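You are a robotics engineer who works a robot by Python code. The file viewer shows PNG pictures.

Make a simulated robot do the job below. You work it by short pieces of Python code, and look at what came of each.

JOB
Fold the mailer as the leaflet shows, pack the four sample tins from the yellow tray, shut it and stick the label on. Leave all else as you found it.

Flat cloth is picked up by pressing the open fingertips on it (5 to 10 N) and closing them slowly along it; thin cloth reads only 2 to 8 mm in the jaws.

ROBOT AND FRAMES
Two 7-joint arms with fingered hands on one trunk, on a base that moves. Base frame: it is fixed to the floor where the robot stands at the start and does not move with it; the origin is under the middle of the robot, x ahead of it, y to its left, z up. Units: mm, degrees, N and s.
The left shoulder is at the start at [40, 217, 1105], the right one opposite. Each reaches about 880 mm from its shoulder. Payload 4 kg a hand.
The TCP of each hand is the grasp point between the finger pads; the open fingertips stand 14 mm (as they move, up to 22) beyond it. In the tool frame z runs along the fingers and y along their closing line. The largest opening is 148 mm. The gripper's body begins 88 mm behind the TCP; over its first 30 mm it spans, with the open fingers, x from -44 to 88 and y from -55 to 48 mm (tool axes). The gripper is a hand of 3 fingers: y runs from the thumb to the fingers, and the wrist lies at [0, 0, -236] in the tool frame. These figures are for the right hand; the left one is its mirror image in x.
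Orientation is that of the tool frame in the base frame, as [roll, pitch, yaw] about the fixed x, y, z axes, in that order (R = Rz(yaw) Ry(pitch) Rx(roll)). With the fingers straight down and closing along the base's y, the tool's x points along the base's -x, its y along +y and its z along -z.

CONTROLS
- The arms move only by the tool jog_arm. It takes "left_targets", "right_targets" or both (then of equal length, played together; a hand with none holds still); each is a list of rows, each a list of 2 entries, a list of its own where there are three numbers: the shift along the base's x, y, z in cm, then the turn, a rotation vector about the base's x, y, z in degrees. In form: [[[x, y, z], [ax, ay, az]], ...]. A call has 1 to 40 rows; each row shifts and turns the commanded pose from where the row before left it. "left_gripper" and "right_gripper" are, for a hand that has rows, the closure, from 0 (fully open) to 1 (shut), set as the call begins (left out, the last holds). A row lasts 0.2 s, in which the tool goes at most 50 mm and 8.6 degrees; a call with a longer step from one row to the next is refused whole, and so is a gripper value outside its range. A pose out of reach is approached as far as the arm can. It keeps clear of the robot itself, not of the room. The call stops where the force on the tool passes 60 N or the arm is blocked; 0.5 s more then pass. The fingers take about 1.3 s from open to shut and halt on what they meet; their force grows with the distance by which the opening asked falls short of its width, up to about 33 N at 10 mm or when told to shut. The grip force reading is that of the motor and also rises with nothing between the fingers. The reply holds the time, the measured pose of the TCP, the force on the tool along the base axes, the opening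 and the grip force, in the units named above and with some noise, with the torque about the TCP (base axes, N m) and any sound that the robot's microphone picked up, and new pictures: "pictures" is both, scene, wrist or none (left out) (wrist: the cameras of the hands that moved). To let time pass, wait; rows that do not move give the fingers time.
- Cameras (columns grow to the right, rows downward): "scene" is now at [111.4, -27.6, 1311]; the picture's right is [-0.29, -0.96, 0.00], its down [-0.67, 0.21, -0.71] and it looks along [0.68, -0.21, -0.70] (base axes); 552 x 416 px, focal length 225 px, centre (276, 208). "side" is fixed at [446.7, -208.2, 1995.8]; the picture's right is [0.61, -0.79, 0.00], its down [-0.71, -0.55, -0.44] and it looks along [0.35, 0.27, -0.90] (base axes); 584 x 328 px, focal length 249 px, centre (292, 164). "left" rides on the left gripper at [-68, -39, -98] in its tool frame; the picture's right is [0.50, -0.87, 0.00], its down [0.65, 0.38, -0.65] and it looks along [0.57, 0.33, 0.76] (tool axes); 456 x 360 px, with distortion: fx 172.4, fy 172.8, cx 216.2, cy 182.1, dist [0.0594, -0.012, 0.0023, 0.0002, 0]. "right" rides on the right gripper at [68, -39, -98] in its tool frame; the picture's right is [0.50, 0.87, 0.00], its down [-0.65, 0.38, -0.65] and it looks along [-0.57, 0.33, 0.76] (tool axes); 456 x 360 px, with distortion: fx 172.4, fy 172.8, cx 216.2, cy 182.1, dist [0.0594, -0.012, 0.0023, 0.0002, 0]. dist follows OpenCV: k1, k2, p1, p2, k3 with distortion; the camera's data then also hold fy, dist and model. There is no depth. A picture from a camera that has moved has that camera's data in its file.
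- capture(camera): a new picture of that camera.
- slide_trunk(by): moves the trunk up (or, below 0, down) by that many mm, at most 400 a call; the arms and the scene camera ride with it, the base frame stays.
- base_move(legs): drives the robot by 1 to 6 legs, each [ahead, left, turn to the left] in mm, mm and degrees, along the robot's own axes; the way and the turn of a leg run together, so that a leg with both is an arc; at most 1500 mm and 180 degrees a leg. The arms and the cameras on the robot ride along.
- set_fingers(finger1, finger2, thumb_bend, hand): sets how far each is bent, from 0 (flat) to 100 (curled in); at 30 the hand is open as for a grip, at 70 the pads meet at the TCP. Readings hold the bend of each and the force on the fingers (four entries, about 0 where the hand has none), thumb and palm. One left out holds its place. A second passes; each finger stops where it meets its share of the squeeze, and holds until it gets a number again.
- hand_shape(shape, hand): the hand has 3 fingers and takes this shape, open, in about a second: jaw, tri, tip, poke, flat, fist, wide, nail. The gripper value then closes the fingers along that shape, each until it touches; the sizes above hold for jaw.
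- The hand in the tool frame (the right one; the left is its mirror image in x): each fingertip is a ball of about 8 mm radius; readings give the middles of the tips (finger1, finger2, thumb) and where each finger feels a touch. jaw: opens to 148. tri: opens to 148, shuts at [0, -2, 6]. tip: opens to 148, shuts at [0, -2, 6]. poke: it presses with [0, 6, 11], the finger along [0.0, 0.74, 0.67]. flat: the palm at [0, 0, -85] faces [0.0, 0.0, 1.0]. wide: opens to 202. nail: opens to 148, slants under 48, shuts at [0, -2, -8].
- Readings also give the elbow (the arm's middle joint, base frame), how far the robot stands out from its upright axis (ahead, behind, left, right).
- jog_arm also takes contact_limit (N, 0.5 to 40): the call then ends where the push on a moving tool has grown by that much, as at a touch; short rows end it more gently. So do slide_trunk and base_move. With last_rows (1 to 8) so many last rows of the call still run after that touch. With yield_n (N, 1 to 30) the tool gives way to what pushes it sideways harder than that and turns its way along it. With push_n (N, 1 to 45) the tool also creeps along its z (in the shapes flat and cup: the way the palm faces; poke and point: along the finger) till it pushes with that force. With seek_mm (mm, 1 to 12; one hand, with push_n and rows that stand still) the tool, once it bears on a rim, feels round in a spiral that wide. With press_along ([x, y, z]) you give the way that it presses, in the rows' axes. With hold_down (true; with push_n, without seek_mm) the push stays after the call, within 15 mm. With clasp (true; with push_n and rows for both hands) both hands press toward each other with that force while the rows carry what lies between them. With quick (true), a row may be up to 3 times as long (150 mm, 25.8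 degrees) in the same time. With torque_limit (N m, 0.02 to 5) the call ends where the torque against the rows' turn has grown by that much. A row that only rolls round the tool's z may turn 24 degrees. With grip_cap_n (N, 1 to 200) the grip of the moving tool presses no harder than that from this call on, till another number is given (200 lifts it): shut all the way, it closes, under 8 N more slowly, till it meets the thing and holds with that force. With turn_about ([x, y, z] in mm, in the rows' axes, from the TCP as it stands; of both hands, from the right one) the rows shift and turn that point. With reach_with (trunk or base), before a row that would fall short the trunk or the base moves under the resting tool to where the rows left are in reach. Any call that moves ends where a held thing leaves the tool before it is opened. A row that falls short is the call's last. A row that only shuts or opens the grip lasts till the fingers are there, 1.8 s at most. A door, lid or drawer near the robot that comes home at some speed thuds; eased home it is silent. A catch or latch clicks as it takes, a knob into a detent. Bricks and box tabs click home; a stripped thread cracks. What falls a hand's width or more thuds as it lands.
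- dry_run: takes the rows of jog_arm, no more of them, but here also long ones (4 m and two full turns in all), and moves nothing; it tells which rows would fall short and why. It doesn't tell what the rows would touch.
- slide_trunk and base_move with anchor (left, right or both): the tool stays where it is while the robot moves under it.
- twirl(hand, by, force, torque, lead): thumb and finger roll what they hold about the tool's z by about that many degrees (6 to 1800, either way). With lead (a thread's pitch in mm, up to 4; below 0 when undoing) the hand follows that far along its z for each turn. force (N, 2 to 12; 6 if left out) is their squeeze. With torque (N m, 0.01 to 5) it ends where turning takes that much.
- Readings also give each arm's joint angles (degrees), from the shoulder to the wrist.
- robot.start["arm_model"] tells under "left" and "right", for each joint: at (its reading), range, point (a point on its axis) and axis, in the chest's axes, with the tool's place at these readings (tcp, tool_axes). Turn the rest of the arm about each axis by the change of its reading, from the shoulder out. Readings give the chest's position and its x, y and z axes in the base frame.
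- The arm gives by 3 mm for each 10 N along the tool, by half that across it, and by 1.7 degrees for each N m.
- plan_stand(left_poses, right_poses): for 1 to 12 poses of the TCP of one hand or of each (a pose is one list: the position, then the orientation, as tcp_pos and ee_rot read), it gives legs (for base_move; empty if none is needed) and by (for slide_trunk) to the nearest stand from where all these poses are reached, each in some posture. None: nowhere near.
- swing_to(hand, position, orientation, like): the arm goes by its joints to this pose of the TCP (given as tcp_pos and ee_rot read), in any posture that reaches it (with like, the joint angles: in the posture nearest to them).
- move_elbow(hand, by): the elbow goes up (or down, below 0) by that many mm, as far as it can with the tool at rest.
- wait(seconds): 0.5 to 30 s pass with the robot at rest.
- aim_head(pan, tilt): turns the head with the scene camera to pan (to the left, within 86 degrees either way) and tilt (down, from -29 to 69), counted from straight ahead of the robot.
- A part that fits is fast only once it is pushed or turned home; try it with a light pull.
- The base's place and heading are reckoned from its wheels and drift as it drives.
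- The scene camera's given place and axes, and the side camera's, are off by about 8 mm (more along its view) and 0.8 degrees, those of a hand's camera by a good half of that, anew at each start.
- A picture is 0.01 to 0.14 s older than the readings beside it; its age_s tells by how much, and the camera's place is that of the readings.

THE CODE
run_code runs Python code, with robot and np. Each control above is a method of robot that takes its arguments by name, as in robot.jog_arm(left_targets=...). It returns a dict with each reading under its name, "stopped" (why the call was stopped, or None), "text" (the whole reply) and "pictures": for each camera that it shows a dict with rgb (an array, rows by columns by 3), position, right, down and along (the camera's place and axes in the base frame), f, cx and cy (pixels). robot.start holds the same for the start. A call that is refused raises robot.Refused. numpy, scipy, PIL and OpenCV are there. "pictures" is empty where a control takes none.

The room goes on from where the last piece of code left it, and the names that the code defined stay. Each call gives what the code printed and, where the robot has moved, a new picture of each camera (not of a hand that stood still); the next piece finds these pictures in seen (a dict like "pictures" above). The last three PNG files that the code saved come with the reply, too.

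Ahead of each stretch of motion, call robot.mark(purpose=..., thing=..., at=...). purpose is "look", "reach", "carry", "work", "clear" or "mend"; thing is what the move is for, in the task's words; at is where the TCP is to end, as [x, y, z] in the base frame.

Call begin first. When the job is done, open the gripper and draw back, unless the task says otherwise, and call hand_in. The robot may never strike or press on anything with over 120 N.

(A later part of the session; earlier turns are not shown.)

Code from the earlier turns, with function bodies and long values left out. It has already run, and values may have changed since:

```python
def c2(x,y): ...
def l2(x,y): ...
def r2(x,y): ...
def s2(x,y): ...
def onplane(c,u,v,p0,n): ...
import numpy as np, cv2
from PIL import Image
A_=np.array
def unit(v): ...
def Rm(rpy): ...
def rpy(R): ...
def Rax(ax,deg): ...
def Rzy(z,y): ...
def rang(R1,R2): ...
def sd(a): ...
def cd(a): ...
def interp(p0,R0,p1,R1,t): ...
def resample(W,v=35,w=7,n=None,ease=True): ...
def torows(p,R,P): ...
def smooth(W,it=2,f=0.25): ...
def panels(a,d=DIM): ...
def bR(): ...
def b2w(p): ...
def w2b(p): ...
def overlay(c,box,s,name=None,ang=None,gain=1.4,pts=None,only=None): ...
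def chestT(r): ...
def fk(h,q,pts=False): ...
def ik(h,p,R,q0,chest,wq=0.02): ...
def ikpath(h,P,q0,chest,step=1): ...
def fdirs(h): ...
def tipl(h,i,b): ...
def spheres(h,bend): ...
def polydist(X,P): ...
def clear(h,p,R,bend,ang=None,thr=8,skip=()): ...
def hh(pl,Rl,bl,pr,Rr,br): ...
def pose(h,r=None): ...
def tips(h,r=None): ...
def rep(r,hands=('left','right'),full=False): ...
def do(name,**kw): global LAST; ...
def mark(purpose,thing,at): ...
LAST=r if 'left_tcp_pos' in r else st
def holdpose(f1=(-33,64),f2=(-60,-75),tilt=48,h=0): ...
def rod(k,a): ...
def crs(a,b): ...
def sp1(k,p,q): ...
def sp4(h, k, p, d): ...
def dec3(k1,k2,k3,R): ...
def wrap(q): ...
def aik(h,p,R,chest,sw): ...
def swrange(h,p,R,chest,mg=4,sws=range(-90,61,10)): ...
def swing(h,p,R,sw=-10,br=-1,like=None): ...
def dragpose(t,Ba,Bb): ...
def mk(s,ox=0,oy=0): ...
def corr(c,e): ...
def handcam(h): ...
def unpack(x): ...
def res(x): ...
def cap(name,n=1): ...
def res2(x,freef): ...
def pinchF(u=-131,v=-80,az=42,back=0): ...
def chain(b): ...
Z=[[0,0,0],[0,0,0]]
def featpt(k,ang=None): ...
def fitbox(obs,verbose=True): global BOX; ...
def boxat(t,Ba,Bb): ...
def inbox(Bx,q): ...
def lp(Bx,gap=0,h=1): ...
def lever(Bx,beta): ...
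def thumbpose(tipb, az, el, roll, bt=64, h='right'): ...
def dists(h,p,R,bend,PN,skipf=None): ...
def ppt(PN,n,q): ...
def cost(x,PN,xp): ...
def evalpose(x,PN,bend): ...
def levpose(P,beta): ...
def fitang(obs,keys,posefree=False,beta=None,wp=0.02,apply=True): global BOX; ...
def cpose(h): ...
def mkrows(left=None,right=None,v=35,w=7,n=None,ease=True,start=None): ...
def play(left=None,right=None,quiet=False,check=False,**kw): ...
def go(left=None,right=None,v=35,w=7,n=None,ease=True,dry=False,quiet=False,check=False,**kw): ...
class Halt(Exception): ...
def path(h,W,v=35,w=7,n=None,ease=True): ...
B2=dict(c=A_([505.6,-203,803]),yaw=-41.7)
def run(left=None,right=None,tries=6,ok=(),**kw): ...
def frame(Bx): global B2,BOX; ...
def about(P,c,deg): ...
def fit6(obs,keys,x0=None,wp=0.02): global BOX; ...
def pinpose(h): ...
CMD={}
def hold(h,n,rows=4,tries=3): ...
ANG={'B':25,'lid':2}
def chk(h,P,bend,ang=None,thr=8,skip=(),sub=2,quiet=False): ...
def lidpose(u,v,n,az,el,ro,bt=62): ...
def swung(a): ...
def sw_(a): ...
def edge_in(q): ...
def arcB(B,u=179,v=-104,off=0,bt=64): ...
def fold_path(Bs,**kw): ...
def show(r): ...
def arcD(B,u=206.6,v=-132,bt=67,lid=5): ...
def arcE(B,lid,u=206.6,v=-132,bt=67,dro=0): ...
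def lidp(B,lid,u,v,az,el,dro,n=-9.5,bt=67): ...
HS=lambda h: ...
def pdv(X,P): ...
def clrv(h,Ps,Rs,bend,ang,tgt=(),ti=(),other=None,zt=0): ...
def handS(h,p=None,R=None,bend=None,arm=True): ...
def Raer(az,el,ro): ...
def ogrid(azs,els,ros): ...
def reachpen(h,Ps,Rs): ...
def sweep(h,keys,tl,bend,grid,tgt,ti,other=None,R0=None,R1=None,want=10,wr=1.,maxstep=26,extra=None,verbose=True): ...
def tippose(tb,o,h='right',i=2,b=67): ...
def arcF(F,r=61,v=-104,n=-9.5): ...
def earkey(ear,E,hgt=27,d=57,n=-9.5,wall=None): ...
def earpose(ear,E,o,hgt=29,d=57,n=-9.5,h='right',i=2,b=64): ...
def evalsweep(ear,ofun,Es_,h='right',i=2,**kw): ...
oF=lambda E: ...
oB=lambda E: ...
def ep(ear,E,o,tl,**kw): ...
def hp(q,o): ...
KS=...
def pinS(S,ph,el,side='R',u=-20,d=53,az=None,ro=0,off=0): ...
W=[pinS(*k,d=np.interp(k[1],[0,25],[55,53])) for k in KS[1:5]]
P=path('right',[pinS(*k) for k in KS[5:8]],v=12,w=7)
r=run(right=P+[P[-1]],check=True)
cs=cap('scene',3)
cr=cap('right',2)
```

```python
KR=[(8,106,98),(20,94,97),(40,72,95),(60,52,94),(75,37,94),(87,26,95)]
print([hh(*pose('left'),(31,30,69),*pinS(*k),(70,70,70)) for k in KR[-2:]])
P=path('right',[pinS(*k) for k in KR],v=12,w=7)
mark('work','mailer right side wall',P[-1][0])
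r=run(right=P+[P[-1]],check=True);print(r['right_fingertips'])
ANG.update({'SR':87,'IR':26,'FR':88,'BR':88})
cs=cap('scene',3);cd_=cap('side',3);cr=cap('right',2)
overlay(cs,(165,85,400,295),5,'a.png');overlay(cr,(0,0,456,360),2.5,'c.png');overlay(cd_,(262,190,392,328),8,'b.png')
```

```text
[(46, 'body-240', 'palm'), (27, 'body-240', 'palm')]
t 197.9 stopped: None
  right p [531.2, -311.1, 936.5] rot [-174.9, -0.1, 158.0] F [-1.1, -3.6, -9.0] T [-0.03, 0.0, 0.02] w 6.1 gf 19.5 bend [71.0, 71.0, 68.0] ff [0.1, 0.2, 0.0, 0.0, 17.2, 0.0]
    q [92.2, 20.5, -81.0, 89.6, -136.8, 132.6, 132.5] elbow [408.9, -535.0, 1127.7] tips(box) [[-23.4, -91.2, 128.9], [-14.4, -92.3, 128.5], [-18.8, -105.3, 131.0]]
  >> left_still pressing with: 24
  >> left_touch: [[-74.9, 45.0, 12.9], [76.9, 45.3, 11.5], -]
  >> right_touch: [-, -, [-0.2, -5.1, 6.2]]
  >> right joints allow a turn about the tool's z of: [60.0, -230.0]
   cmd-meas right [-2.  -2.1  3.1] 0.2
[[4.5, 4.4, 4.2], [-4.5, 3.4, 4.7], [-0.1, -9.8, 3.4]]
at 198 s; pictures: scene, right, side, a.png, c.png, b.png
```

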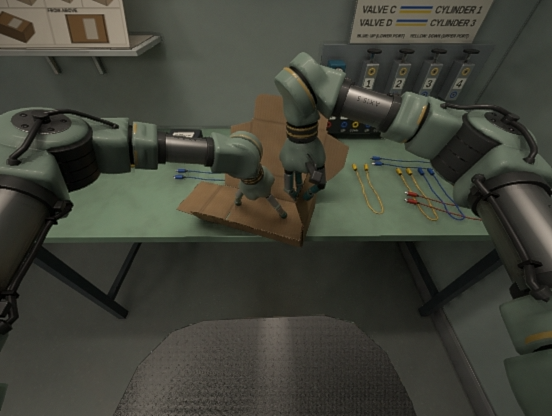

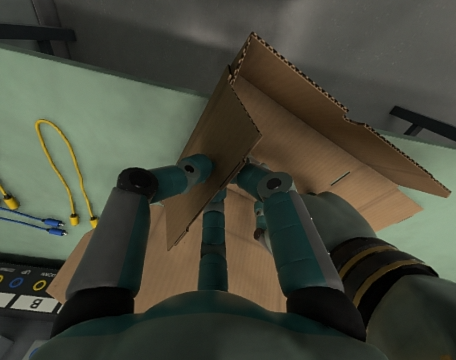

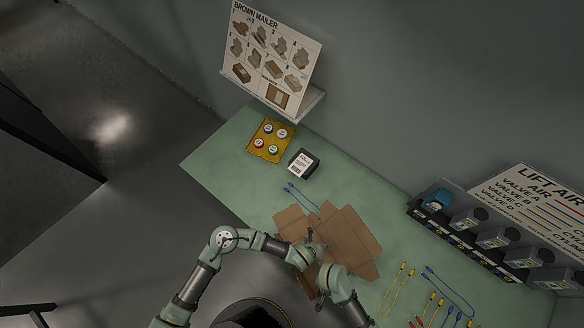

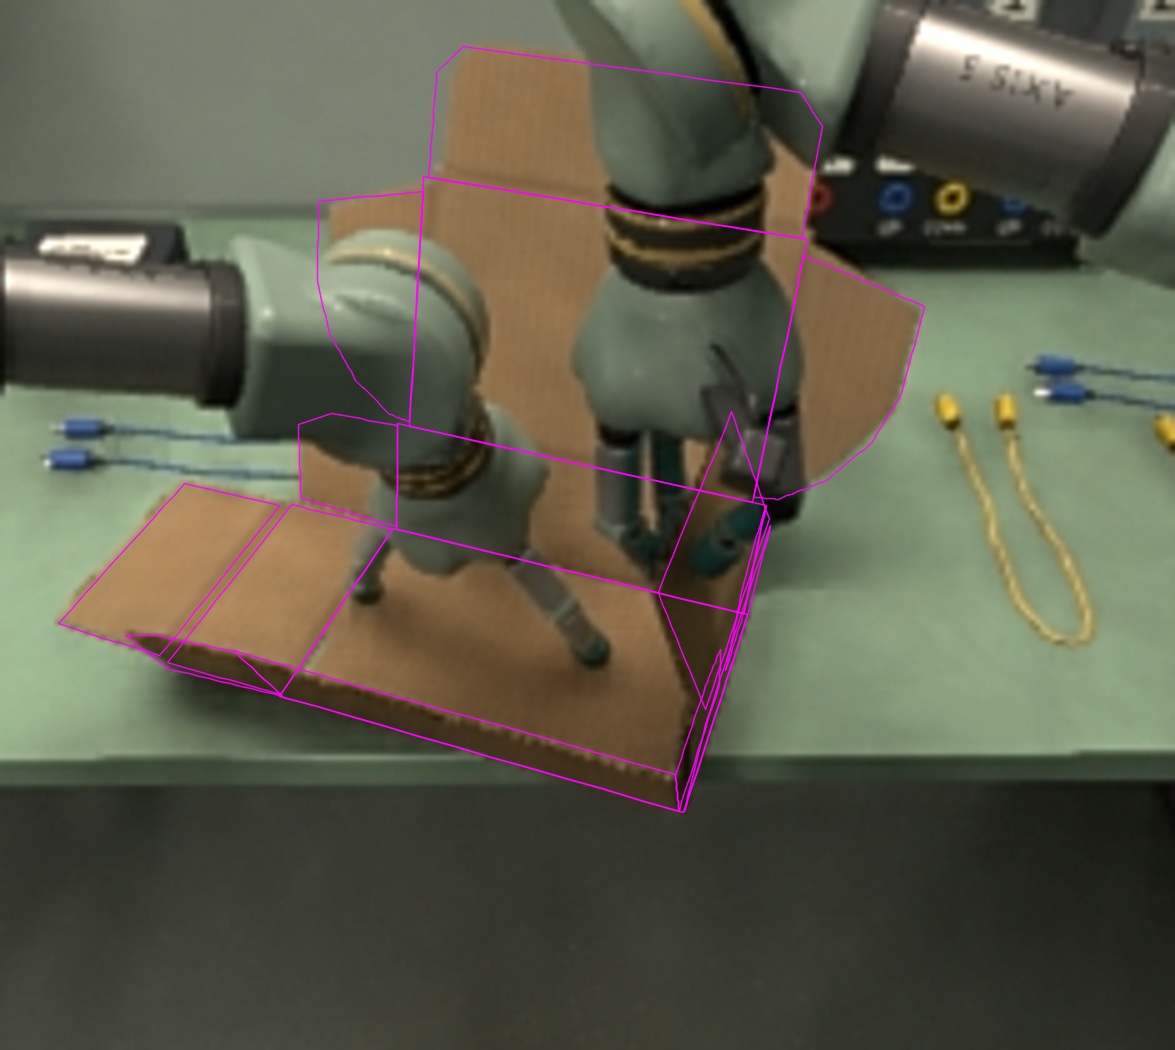

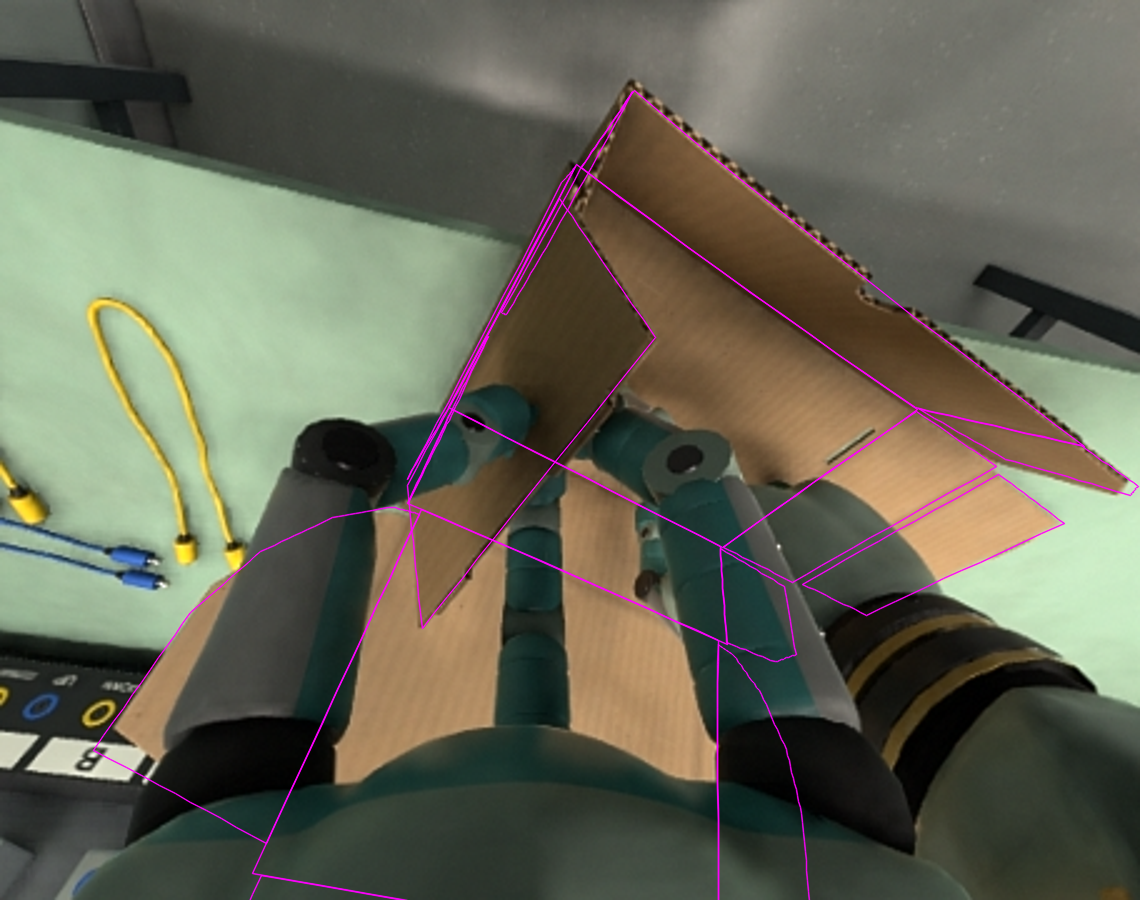

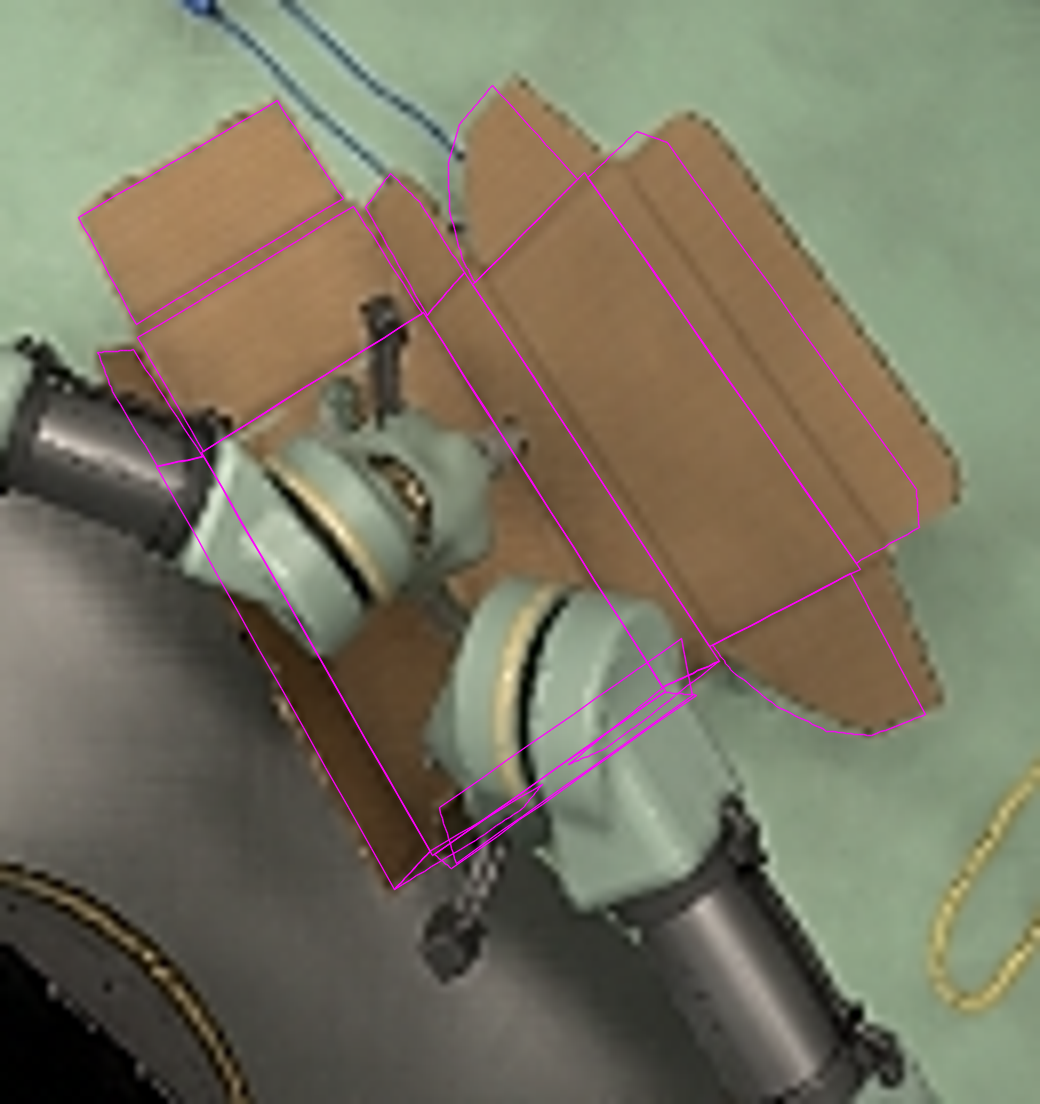

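```python
import inspect
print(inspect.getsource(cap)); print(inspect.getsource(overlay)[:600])
cs=cap('scene',3);cd_=cap('side',3);cl=cap('left',2);cr=cap('right',2)
ANG['B']=70
a=overlay(cs,(165,85,400,295),5,'a.png')
b=overlay(cd_,(262,190,392,328),8,'b.png')
im=np.concatenate([cv2.resize(cl['rgb'].astype(np.uint8),None,fx=2,fy=2,interpolation=cv2.INTER_CUBIC),cv2.resize(cr['rgb'].astype(np.uint8),None,fx=2,fy=2,interpolation=cv2.INTER_CUBIC)],1)
Image.fromarray(im).save('c.png')
rep(LAST)
```

```text
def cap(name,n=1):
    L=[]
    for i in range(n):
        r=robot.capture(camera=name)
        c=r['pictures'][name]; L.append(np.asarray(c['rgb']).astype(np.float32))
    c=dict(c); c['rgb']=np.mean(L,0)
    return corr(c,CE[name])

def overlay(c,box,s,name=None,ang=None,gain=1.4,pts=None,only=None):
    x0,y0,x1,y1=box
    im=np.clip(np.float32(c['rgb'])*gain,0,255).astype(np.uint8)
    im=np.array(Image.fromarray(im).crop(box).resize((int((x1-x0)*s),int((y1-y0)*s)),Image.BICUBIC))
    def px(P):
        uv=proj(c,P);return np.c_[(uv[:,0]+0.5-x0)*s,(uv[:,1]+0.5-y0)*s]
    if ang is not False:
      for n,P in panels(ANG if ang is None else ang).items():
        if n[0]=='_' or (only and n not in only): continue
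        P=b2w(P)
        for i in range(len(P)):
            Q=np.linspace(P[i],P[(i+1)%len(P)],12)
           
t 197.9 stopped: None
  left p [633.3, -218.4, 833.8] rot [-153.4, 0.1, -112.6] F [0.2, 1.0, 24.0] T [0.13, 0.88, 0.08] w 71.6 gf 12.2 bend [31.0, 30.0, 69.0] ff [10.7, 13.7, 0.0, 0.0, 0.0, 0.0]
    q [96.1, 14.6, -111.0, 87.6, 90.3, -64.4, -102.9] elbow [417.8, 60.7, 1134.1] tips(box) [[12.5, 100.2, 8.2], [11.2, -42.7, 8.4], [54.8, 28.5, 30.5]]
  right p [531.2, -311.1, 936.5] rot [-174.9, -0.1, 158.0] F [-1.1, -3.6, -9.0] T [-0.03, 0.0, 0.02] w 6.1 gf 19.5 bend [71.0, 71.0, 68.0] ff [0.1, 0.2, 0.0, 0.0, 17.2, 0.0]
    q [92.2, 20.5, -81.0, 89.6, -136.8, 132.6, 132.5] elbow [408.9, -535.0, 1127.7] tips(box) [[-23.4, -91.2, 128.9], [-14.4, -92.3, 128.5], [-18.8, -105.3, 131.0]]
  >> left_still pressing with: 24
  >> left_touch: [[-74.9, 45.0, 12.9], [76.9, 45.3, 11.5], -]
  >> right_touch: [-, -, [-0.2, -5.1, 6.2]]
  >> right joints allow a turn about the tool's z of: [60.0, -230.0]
at 198 s; pictures: a.png, b.png, c.png
```

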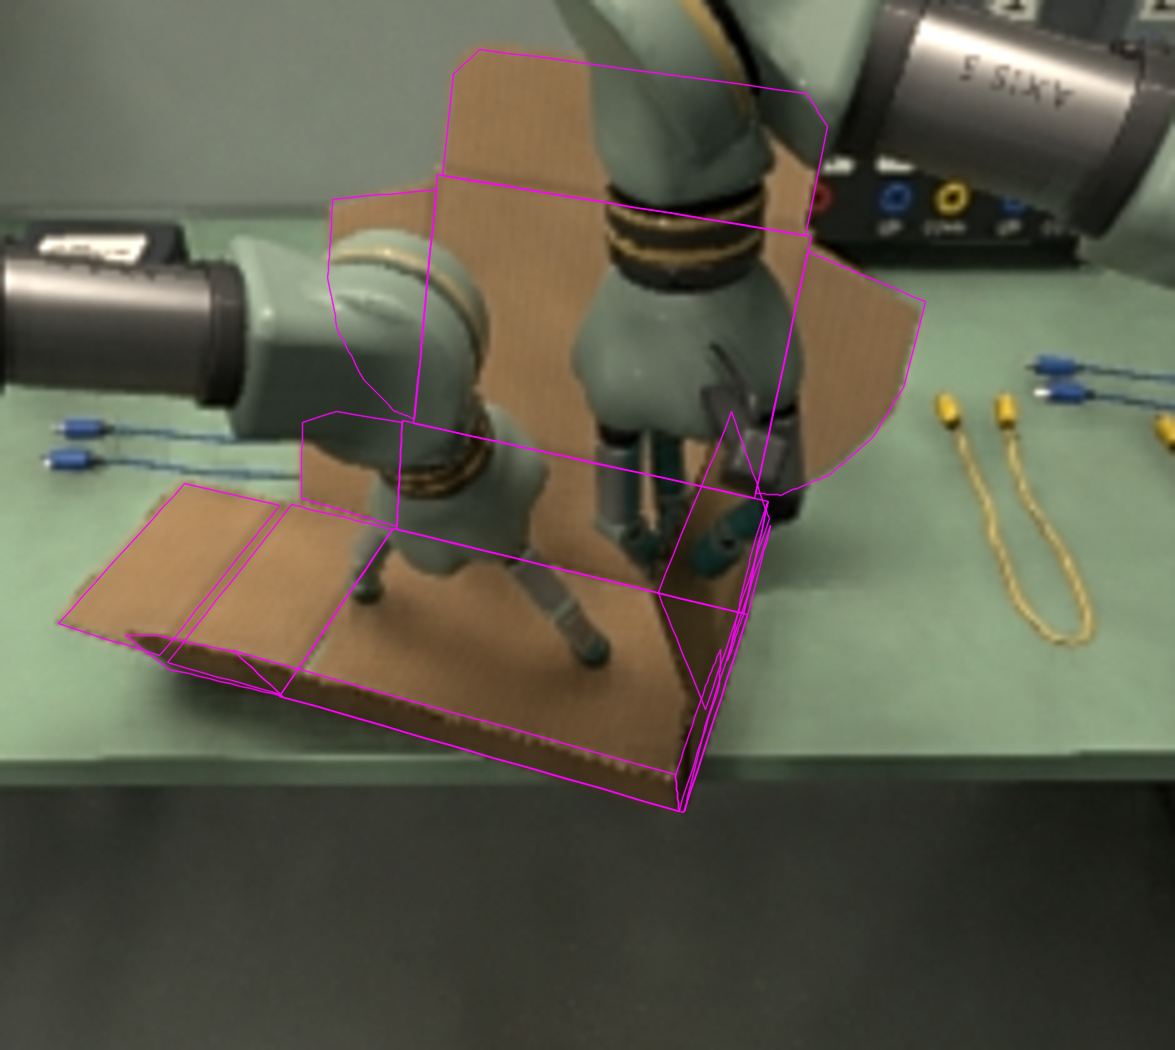

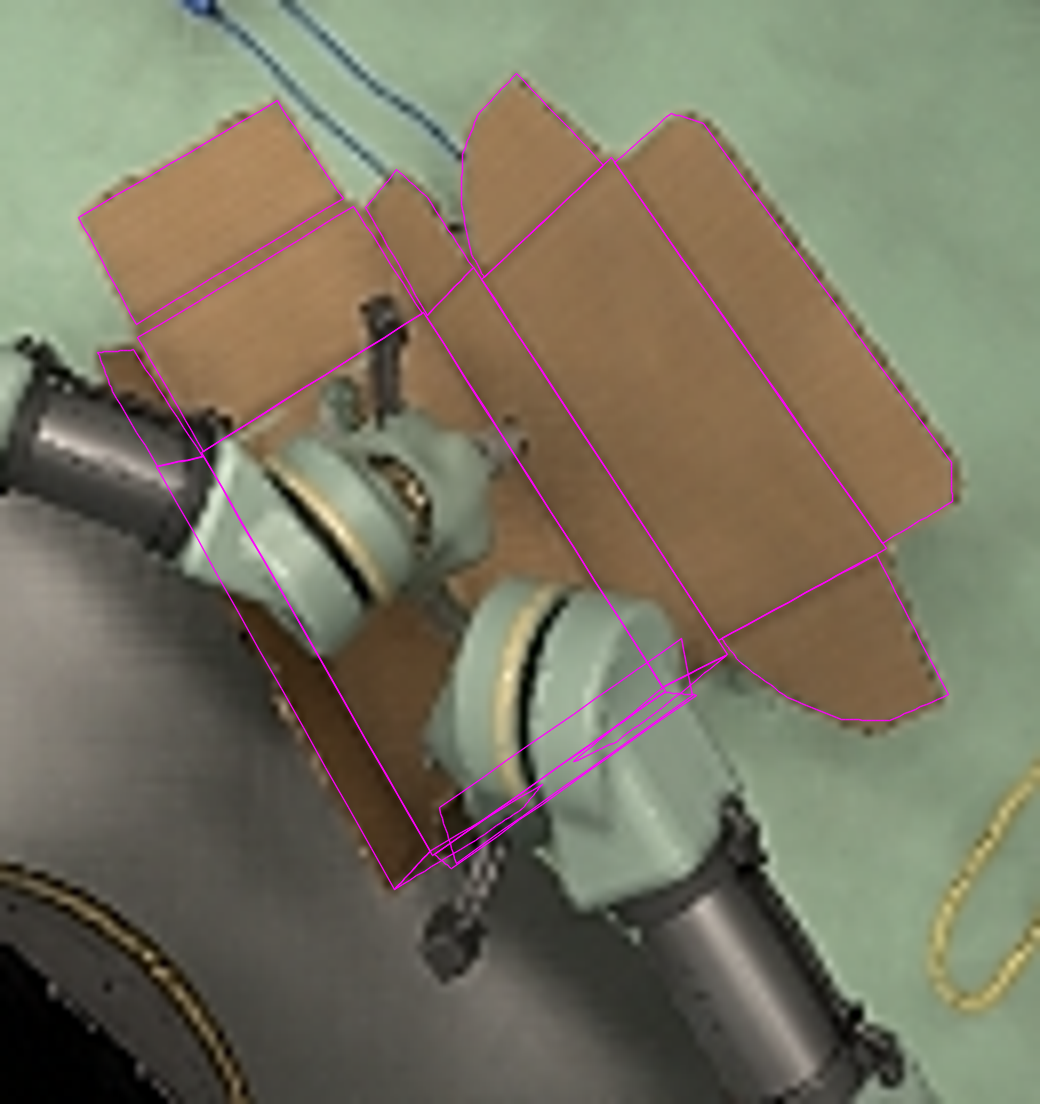

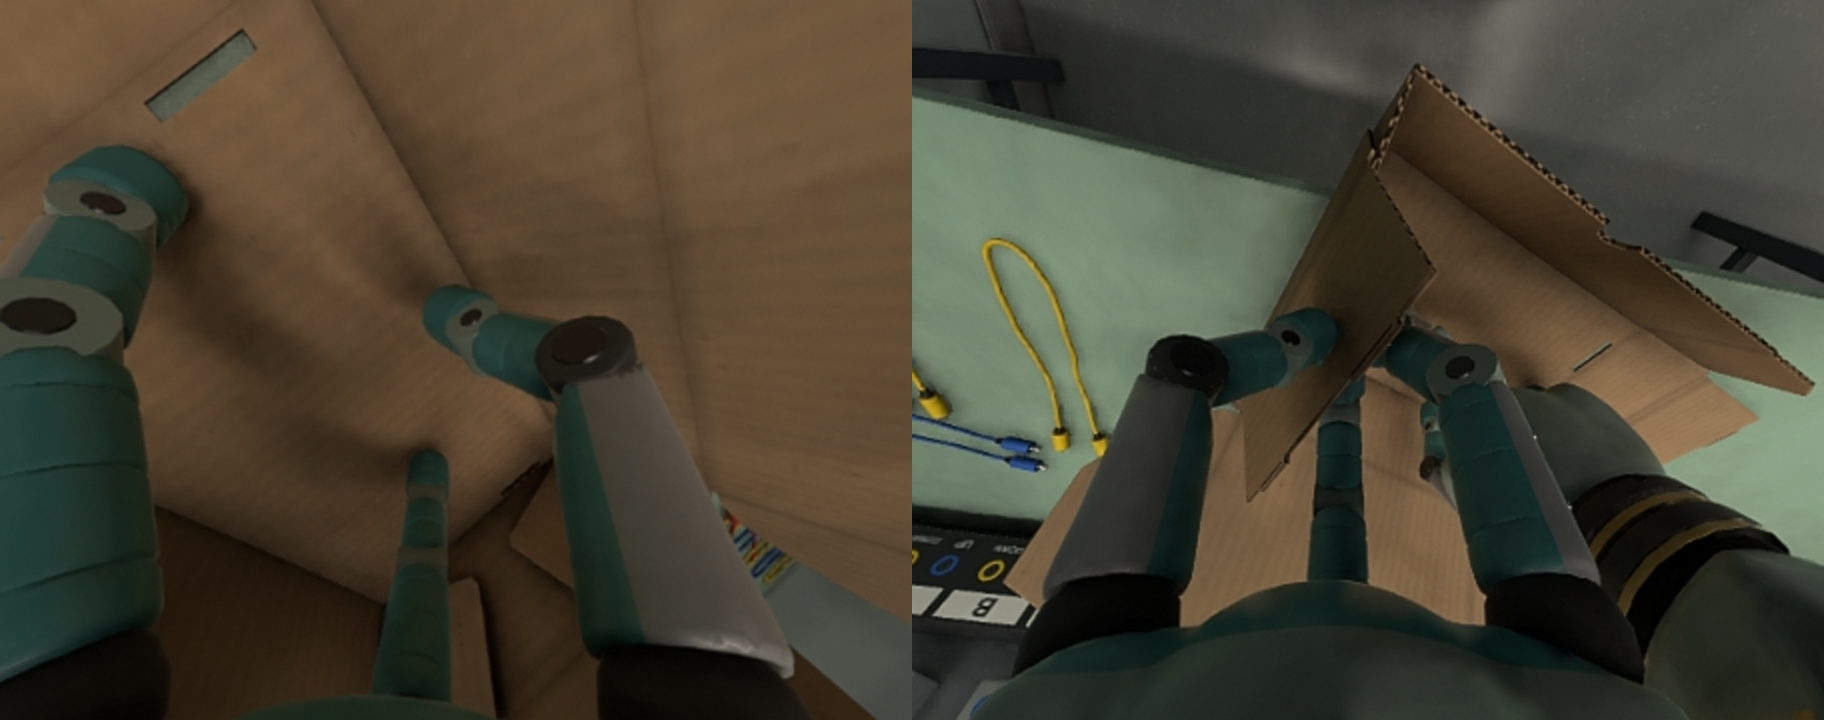

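```python
import linecache
ks=[k for k in linecache.cache if 'code' in k and not k.endswith('.py')]
print(ks[:5],len(ks))
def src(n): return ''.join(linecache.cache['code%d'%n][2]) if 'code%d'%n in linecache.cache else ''
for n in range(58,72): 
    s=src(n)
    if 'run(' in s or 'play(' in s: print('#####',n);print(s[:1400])
print([ (k,LAST[k]) for k in LAST if 'stands' in k or 'trunk' in k or 'robot' in k])
```

```text
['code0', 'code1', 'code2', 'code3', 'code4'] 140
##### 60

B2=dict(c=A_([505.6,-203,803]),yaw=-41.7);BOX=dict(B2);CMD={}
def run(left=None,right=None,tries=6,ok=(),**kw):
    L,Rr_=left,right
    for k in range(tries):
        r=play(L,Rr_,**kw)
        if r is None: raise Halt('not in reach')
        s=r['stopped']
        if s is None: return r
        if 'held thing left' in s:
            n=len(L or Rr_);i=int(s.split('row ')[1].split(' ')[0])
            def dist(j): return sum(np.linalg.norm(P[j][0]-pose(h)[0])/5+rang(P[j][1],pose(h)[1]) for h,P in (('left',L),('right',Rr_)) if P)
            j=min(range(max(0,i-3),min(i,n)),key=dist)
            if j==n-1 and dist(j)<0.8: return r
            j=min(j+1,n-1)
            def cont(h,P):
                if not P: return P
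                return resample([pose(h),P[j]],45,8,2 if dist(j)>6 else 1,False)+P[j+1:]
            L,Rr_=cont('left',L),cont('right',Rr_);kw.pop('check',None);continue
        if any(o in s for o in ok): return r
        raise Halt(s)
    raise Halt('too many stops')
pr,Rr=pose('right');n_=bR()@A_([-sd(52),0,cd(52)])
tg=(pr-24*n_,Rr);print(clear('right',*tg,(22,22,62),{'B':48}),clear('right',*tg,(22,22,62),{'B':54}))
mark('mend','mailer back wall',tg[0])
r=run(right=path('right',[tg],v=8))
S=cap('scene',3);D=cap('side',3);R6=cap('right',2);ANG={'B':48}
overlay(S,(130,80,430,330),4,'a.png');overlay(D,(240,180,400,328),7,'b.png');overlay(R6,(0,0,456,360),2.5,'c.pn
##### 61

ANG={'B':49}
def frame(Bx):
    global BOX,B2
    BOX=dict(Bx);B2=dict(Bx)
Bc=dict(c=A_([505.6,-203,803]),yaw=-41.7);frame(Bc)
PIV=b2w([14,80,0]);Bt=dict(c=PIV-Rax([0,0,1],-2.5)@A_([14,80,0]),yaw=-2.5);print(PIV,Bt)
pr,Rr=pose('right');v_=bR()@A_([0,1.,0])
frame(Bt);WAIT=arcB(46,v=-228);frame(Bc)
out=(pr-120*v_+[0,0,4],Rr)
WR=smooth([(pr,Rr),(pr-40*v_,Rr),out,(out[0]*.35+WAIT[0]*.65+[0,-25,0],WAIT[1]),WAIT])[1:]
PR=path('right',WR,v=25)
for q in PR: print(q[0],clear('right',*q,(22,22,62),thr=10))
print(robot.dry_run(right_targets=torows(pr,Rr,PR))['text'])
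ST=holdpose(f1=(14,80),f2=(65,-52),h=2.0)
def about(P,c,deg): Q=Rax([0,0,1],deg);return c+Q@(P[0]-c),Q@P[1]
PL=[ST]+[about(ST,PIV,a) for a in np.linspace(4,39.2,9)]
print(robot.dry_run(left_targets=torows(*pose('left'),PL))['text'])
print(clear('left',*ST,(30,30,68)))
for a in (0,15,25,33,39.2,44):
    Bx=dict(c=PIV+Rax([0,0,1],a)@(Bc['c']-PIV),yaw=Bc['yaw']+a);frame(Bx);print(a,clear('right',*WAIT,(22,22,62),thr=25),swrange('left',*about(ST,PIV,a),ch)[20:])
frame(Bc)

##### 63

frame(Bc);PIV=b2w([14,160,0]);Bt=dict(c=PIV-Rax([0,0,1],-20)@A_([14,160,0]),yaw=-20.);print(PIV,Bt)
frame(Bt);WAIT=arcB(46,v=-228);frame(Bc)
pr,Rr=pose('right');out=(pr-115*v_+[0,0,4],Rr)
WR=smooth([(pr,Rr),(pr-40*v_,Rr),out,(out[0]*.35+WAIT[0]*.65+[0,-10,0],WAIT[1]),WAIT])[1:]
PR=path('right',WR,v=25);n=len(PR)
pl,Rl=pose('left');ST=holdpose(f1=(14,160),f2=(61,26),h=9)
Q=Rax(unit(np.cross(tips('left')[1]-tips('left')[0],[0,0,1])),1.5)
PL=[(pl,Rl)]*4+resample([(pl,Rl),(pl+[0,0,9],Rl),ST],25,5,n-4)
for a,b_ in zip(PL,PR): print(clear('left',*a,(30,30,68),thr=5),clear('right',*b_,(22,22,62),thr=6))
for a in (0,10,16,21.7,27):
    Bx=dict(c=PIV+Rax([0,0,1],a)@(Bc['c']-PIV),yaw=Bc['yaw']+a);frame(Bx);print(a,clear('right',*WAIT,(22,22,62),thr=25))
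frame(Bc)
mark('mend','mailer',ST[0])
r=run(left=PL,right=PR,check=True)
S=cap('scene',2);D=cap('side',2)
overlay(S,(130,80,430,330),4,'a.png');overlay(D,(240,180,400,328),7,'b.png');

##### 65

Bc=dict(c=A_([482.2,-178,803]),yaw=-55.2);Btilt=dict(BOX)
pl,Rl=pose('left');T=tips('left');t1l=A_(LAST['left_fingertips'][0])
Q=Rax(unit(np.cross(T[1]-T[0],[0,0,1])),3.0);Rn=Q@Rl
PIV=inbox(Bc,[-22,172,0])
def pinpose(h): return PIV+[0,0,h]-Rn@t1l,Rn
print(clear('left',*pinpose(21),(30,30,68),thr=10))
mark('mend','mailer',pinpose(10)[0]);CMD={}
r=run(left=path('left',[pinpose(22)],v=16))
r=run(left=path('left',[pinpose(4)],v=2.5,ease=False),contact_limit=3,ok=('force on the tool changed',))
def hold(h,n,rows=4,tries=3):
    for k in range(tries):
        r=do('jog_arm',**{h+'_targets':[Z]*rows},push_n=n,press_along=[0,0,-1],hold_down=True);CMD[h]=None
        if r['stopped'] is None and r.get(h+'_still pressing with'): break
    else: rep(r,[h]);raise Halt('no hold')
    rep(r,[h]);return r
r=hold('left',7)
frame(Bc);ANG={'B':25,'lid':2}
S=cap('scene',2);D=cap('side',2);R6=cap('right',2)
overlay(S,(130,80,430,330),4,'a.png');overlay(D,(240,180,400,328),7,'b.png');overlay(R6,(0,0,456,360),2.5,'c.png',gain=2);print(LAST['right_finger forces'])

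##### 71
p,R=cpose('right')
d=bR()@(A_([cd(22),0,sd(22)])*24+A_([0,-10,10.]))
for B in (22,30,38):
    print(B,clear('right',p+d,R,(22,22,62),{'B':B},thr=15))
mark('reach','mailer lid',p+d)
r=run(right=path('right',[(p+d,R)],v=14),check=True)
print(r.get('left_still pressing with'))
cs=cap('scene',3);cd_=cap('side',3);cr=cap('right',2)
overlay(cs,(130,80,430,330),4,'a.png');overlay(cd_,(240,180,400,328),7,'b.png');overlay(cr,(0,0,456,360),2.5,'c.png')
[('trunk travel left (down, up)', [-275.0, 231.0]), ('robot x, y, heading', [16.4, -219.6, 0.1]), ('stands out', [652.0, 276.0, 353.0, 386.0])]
at 198 s; pictures: none, as the robot has not moved
```

```python
KE=[(76,35,94),(63,43,94),(52,48,94)]
PE=path('right',[pinS(*k) for k in KE],v=14,w=7)
B0=dict(B2);Bt=dict(c=A_([586,-222,803.]),yaw=20.)
def rigid(P,Ba,Bb,t):
    a=(Bb['yaw']-Ba['yaw'])*t;Q=Rax([0,0,1],a);c=Ba['c']+(Bb['c']-Ba['c'])*t
    return c+Q@(P[0]-Ba['c']),Q@P[1]
ts=np.cumsum([.5]+[1]*8+[.5]);ts=ts/ts[-1]
pl=pose('left');pl=(pl[0]+[0,0,-2],pl[1])
PL=[rigid(pl,B0,Bt,t) for t in ts];PR=[rigid(PE[-1],B0,Bt,t) for t in ts]
d=robot.dry_run(left_targets=torows(*pl,[pl]*len(PE)+PL),right_targets=torows(*cpose('right'),PE+PR));print(d['text'])
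ch=chestT(LAST)
for t in (0,.5,1):
    print(swrange('left',*rigid(pl,B0,Bt,t),ch));print(swrange('right',*rigid(PE[-1],B0,Bt,t),ch))
print(hh(*pl,(31,30,69),*PE[-1],(70,70,70)),PL[-1][0],PR[-1][0])
# blank outline on the table during the turn vs. blue cord
for t in (0,.25,.5,.75,1):
    Bx=dict(c=B0['c']+(Bt['c']-B0['c'])*t,yaw=B0['yaw']+(Bt['yaw']-B0['yaw'])*t)
    print(t,[inbox(Bx,q)[:2].round().tolist() for q in ([72,277,0],[76,120,0],[78,190,0],[76,-120,0])])
```

```text
every row is in reach
left fingertips at the last pose, as now bent (base frame): [[563.0, -122.0, 799.0], [609.0, -257.0, 798.0], [627.0, -175.0, 822.0]]
right fingertips at the last pose, as now bent (base frame): [[615.0, -371.0, 922.0], [625.0, -367.0, 922.0], [625.0, -382.0, 924.0]]
+ ###5555########3  - ###############3 [84, 17, -92, 87, -140, 81, 30] [72, 15, -73, 87, 83, -98, -105]
+ .......########3  - .......########3 [111, 29, -111, 100, -103, 98, 147] [111, 29, -111, 100, 137, -98, 27]
+ #####555#######3  - ###############3 [84, 15, -93, 89, -150, 94, 48] [72, 14, -74, 89, 83, -111, -77]
+ .......5#######3  - .......########3 [109, 27, -111, 87, -105, 99, 116] [109, 27, -111, 87, 136, -99, -3]
+ ######555######3  - ###############3 [84, 12, -93, 88, -156, 108, 63] [72, 11, -75, 88, 89, -126, -48]
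+ ......5########3  - ......#########3 [106, 20, -110, 70, -106, 101, 85] [101, 22, -100, 70, 133, -110, -27]
(84, 'body-240', 'body-120') [ 615.1 -180.8  831.8] [ 620.2 -374.3  927.2]
0 [[754.0, 1.0], [699.0, -147.0], [727.0, -82.0], [610.0, -369.0]]
0.25 [[710.0, 30.0], [683.0, -125.0], [698.0, -57.0], [635.0, -360.0]]
0.5 [[661.0, 50.0], [663.0, -107.0], [666.0, -37.0], [659.0, -347.0]]
0.75 [[611.0, 61.0], [641.0, -93.0], [631.0, -24.0], [680.0, -330.0]]
1 [[559.0, 63.0], [616.0, -83.0], [594.0, -17.0], [698.0, -309.0]]
at 198 s; pictures: scene, side
```

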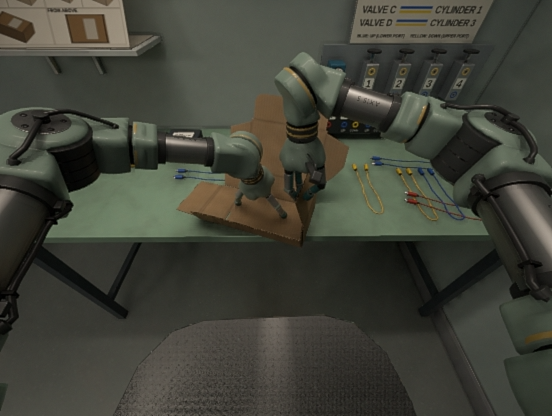

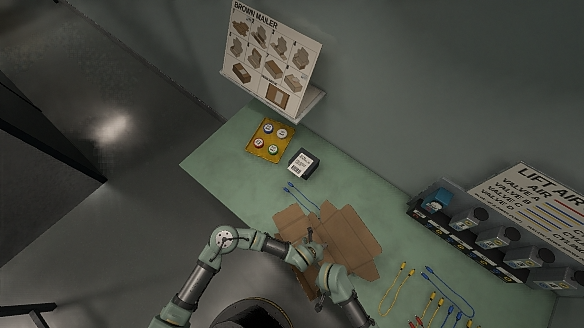

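```python
mark('work','mailer right side wall',PE[-1][0])
r=run(right=PE,check=True)
print(r.get('left_still pressing with'),r['left_force'])
r=do('jog_arm',left_targets=[[[0,0,0.8],[0,0,0]],Z,Z]);rep(r)
print(robot.dry_run(left_targets=[Z])['text'],tips('left'))
```

```text
t 199.6 stopped: None
  right p [509.2, -363.6, 928.3] rot [-176.2, 0.2, 158.2] F [-1.8, 0.3, -0.6] T [0.02, -0.02, -0.01] w 6.0 gf 20.4 bend [71.0, 71.0, 68.0] ff [0.0, 0.0, 0.0, 0.1, 16.5, 0.0]
    q [90.2, 30.1, -79.5, 99.6, -136.3, 131.4, 133.5] elbow [386.8, -590.8, 1117.9] tips(box) [[-25.6, -147.6, 120.7], [-15.3, -149.1, 120.4], [-19.7, -162.2, 122.6]]
  >> left_still pressing with: 24
  >> left_touch: [[-74.8, 45.0, 12.6], [75.4, 45.1, 12.3], -]
  >> right_touch: [-, -, [-0.7, -4.4, 4.9]]
  >> right joints allow a turn about the tool's z of: [60.0, -320.0]
   cmd-meas right [-1.2 -2.4 -1.1] 0.3
24 [-0.4, -0.1, 24.0]
t 200.3 stopped: None
  left p [634.4, -219.1, 834.7] rot [-152.9, 0.2, -112.5] F [1.6, -1.7, 9.6] T [0.01, 0.29, 0.14] w 71.8 gf 4.7 bend [31.0, 30.0, 69.0] ff [4.4, 5.4, 0.0, 0.1, 0.0, 0.1]
    q [96.2, 14.7, -111.1, 88.2, 89.3, -64.4, -102.0] elbow [418.5, 60.7, 1135.7] tips(box) [[12.7, 99.8, 8.6], [10.5, -43.0, 8.2], [56.1, 28.2, 31.5]]
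  right p [510.1, -363.5, 927.0] rot [-176.1, 0.2, 158.1] F [-2.1, 0.4, -1.6] T [-0.01, 0.0, 0.0] w 5.7 gf 20.3 bend [71.0, 71.0, 68.0] ff [0.0, 0.1, 0.0, 0.1, 16.7, 0.0]
    q [90.3, 30.1, -79.5, 99.8, -136.3, 131.6, 133.6] elbow [388.3, -594.6, 1118.0] tips(box) [[-24.2, -148.4, 119.9], [-14.3, -148.6, 118.6], [-18.9, -161.8, 121.3]]
  >> left_mean force: [1.48, -0.96, 9.78]
  >> left_touch: [[-75.0, 46.2, 13.3], [76.1, 45.8, 12.0], -]
  >> right_mean force: [-1.89, 0.61, -0.53]
  >> right_touch: [-, -, [0.1, -4.8, 4.6]]
  >> left joints allow a turn about the tool's z of: [70.0, -270.0]
every row is in reach
left fingertips at the last pose, as now bent (base frame): [[632.0, -139.0, 806.0], [576.0, -271.0, 806.0], [645.0, -222.0, 830.0]] [[ 633.  -141.7  811.6]
 [ 577.8 -273.5  811.2]
 [ 646.7 -224.3  834.5]]
at 200 s; pictures: scene, right, side
```

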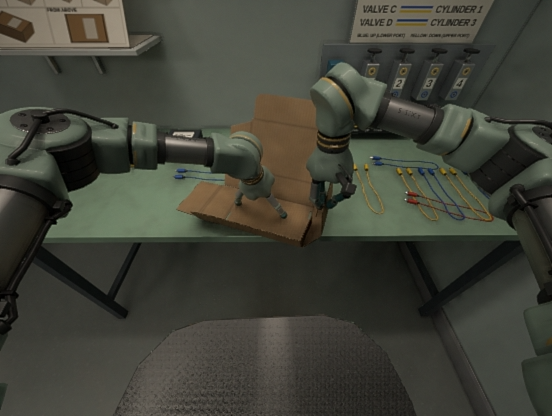

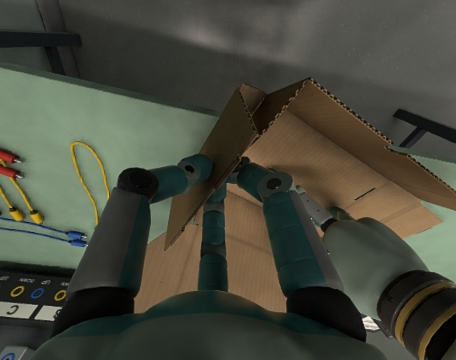

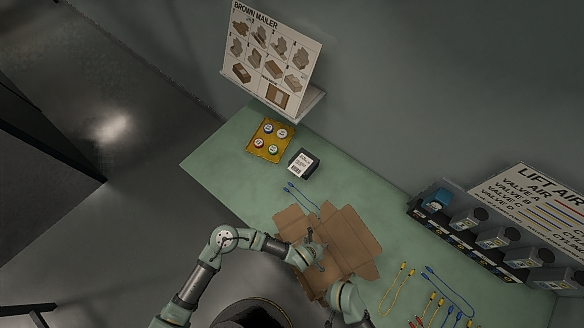

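```python
ANG.update({'SR':52,'IR':48,'FR':80,'BR':75})
pl=pose('left');pl=(pl[0]+[-1.3,2.5,-5],pl[1]);CMD['left']=pl
ts=np.cumsum([.4,.8]+[1]*8+[.8,.4]);ts=ts/ts[-1]
PL=[rigid((pl[0]+[0,0,1],pl[1]),B0,Bt,t) for t in ts];PR=[rigid(cpose('right'),B0,Bt,t) for t in ts]
mark('carry','mailer',PL[-1][0])
r=run(left=PL,right=PR,check=True)
frame(Bt)
cs=cap('scene',3);cd_=cap('side',3);cl=cap('left',2)
overlay(cs,(150,85,385,295),5,'a.png');overlay(cd_,(262,190,392,328),8,'b.png');overlay(cl,(0,0,456,360),2.5,'c.png');
```

```text
t 203.4 stopped: None
  left p [614.8, -181.1, 834.2] rot [-152.8, 0.0, -71.0] F [1.2, 0.3, 8.8] T [-0.28, 0.16, 0.02] w 69.5 gf 4.2 bend [32.0, 29.0, 69.0] ff [3.1, 5.7, 0.0, 0.0, 0.0, 0.0]
    q [101.8, 7.6, -119.3, 89.6, 96.9, -81.0, -49.5] elbow [415.6, 20.9, 1167.8] tips(box) [[-57.2, 90.1, 7.5], [34.4, -20.3, 8.7], [20.6, 65.2, 31.0]]
  right p [621.5, -372.4, 927.5] rot [-176.1, 0.1, -159.9] F [-2.4, -0.5, -0.7] T [-0.01, 0.01, -0.03] w 5.7 gf 20.1 bend [71.0, 71.0, 68.0] ff [0.0, 0.0, 0.0, 0.0, 16.9, 0.0]
    q [96.0, 21.9, -89.8, 70.6, -128.9, 117.8, 78.6] elbow [406.6, -545.3, 1143.3] tips(box) [[81.7, -119.3, 120.4], [89.2, -113.1, 119.1], [94.5, -126.0, 121.8]]
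  >> left_touch: [[-73.4, 43.2, 14.4], [77.1, 46.7, 11.3], -]
  >> right_touch: [-, -, [0.3, -4.8, 4.8]]
  >> left joints allow a turn about the tool's z of: [120.0, -230.0]
  >> right joints allow a turn about the tool's z of: [110.0, -250.0]
   cmd-meas left [-1.   1.5 -3.5] 0.4
   cmd-meas right [-1.3 -1.9 -0.3] 0.2
at 203 s; pictures: scene, right, left, side, a.png, b.png, c.png
```

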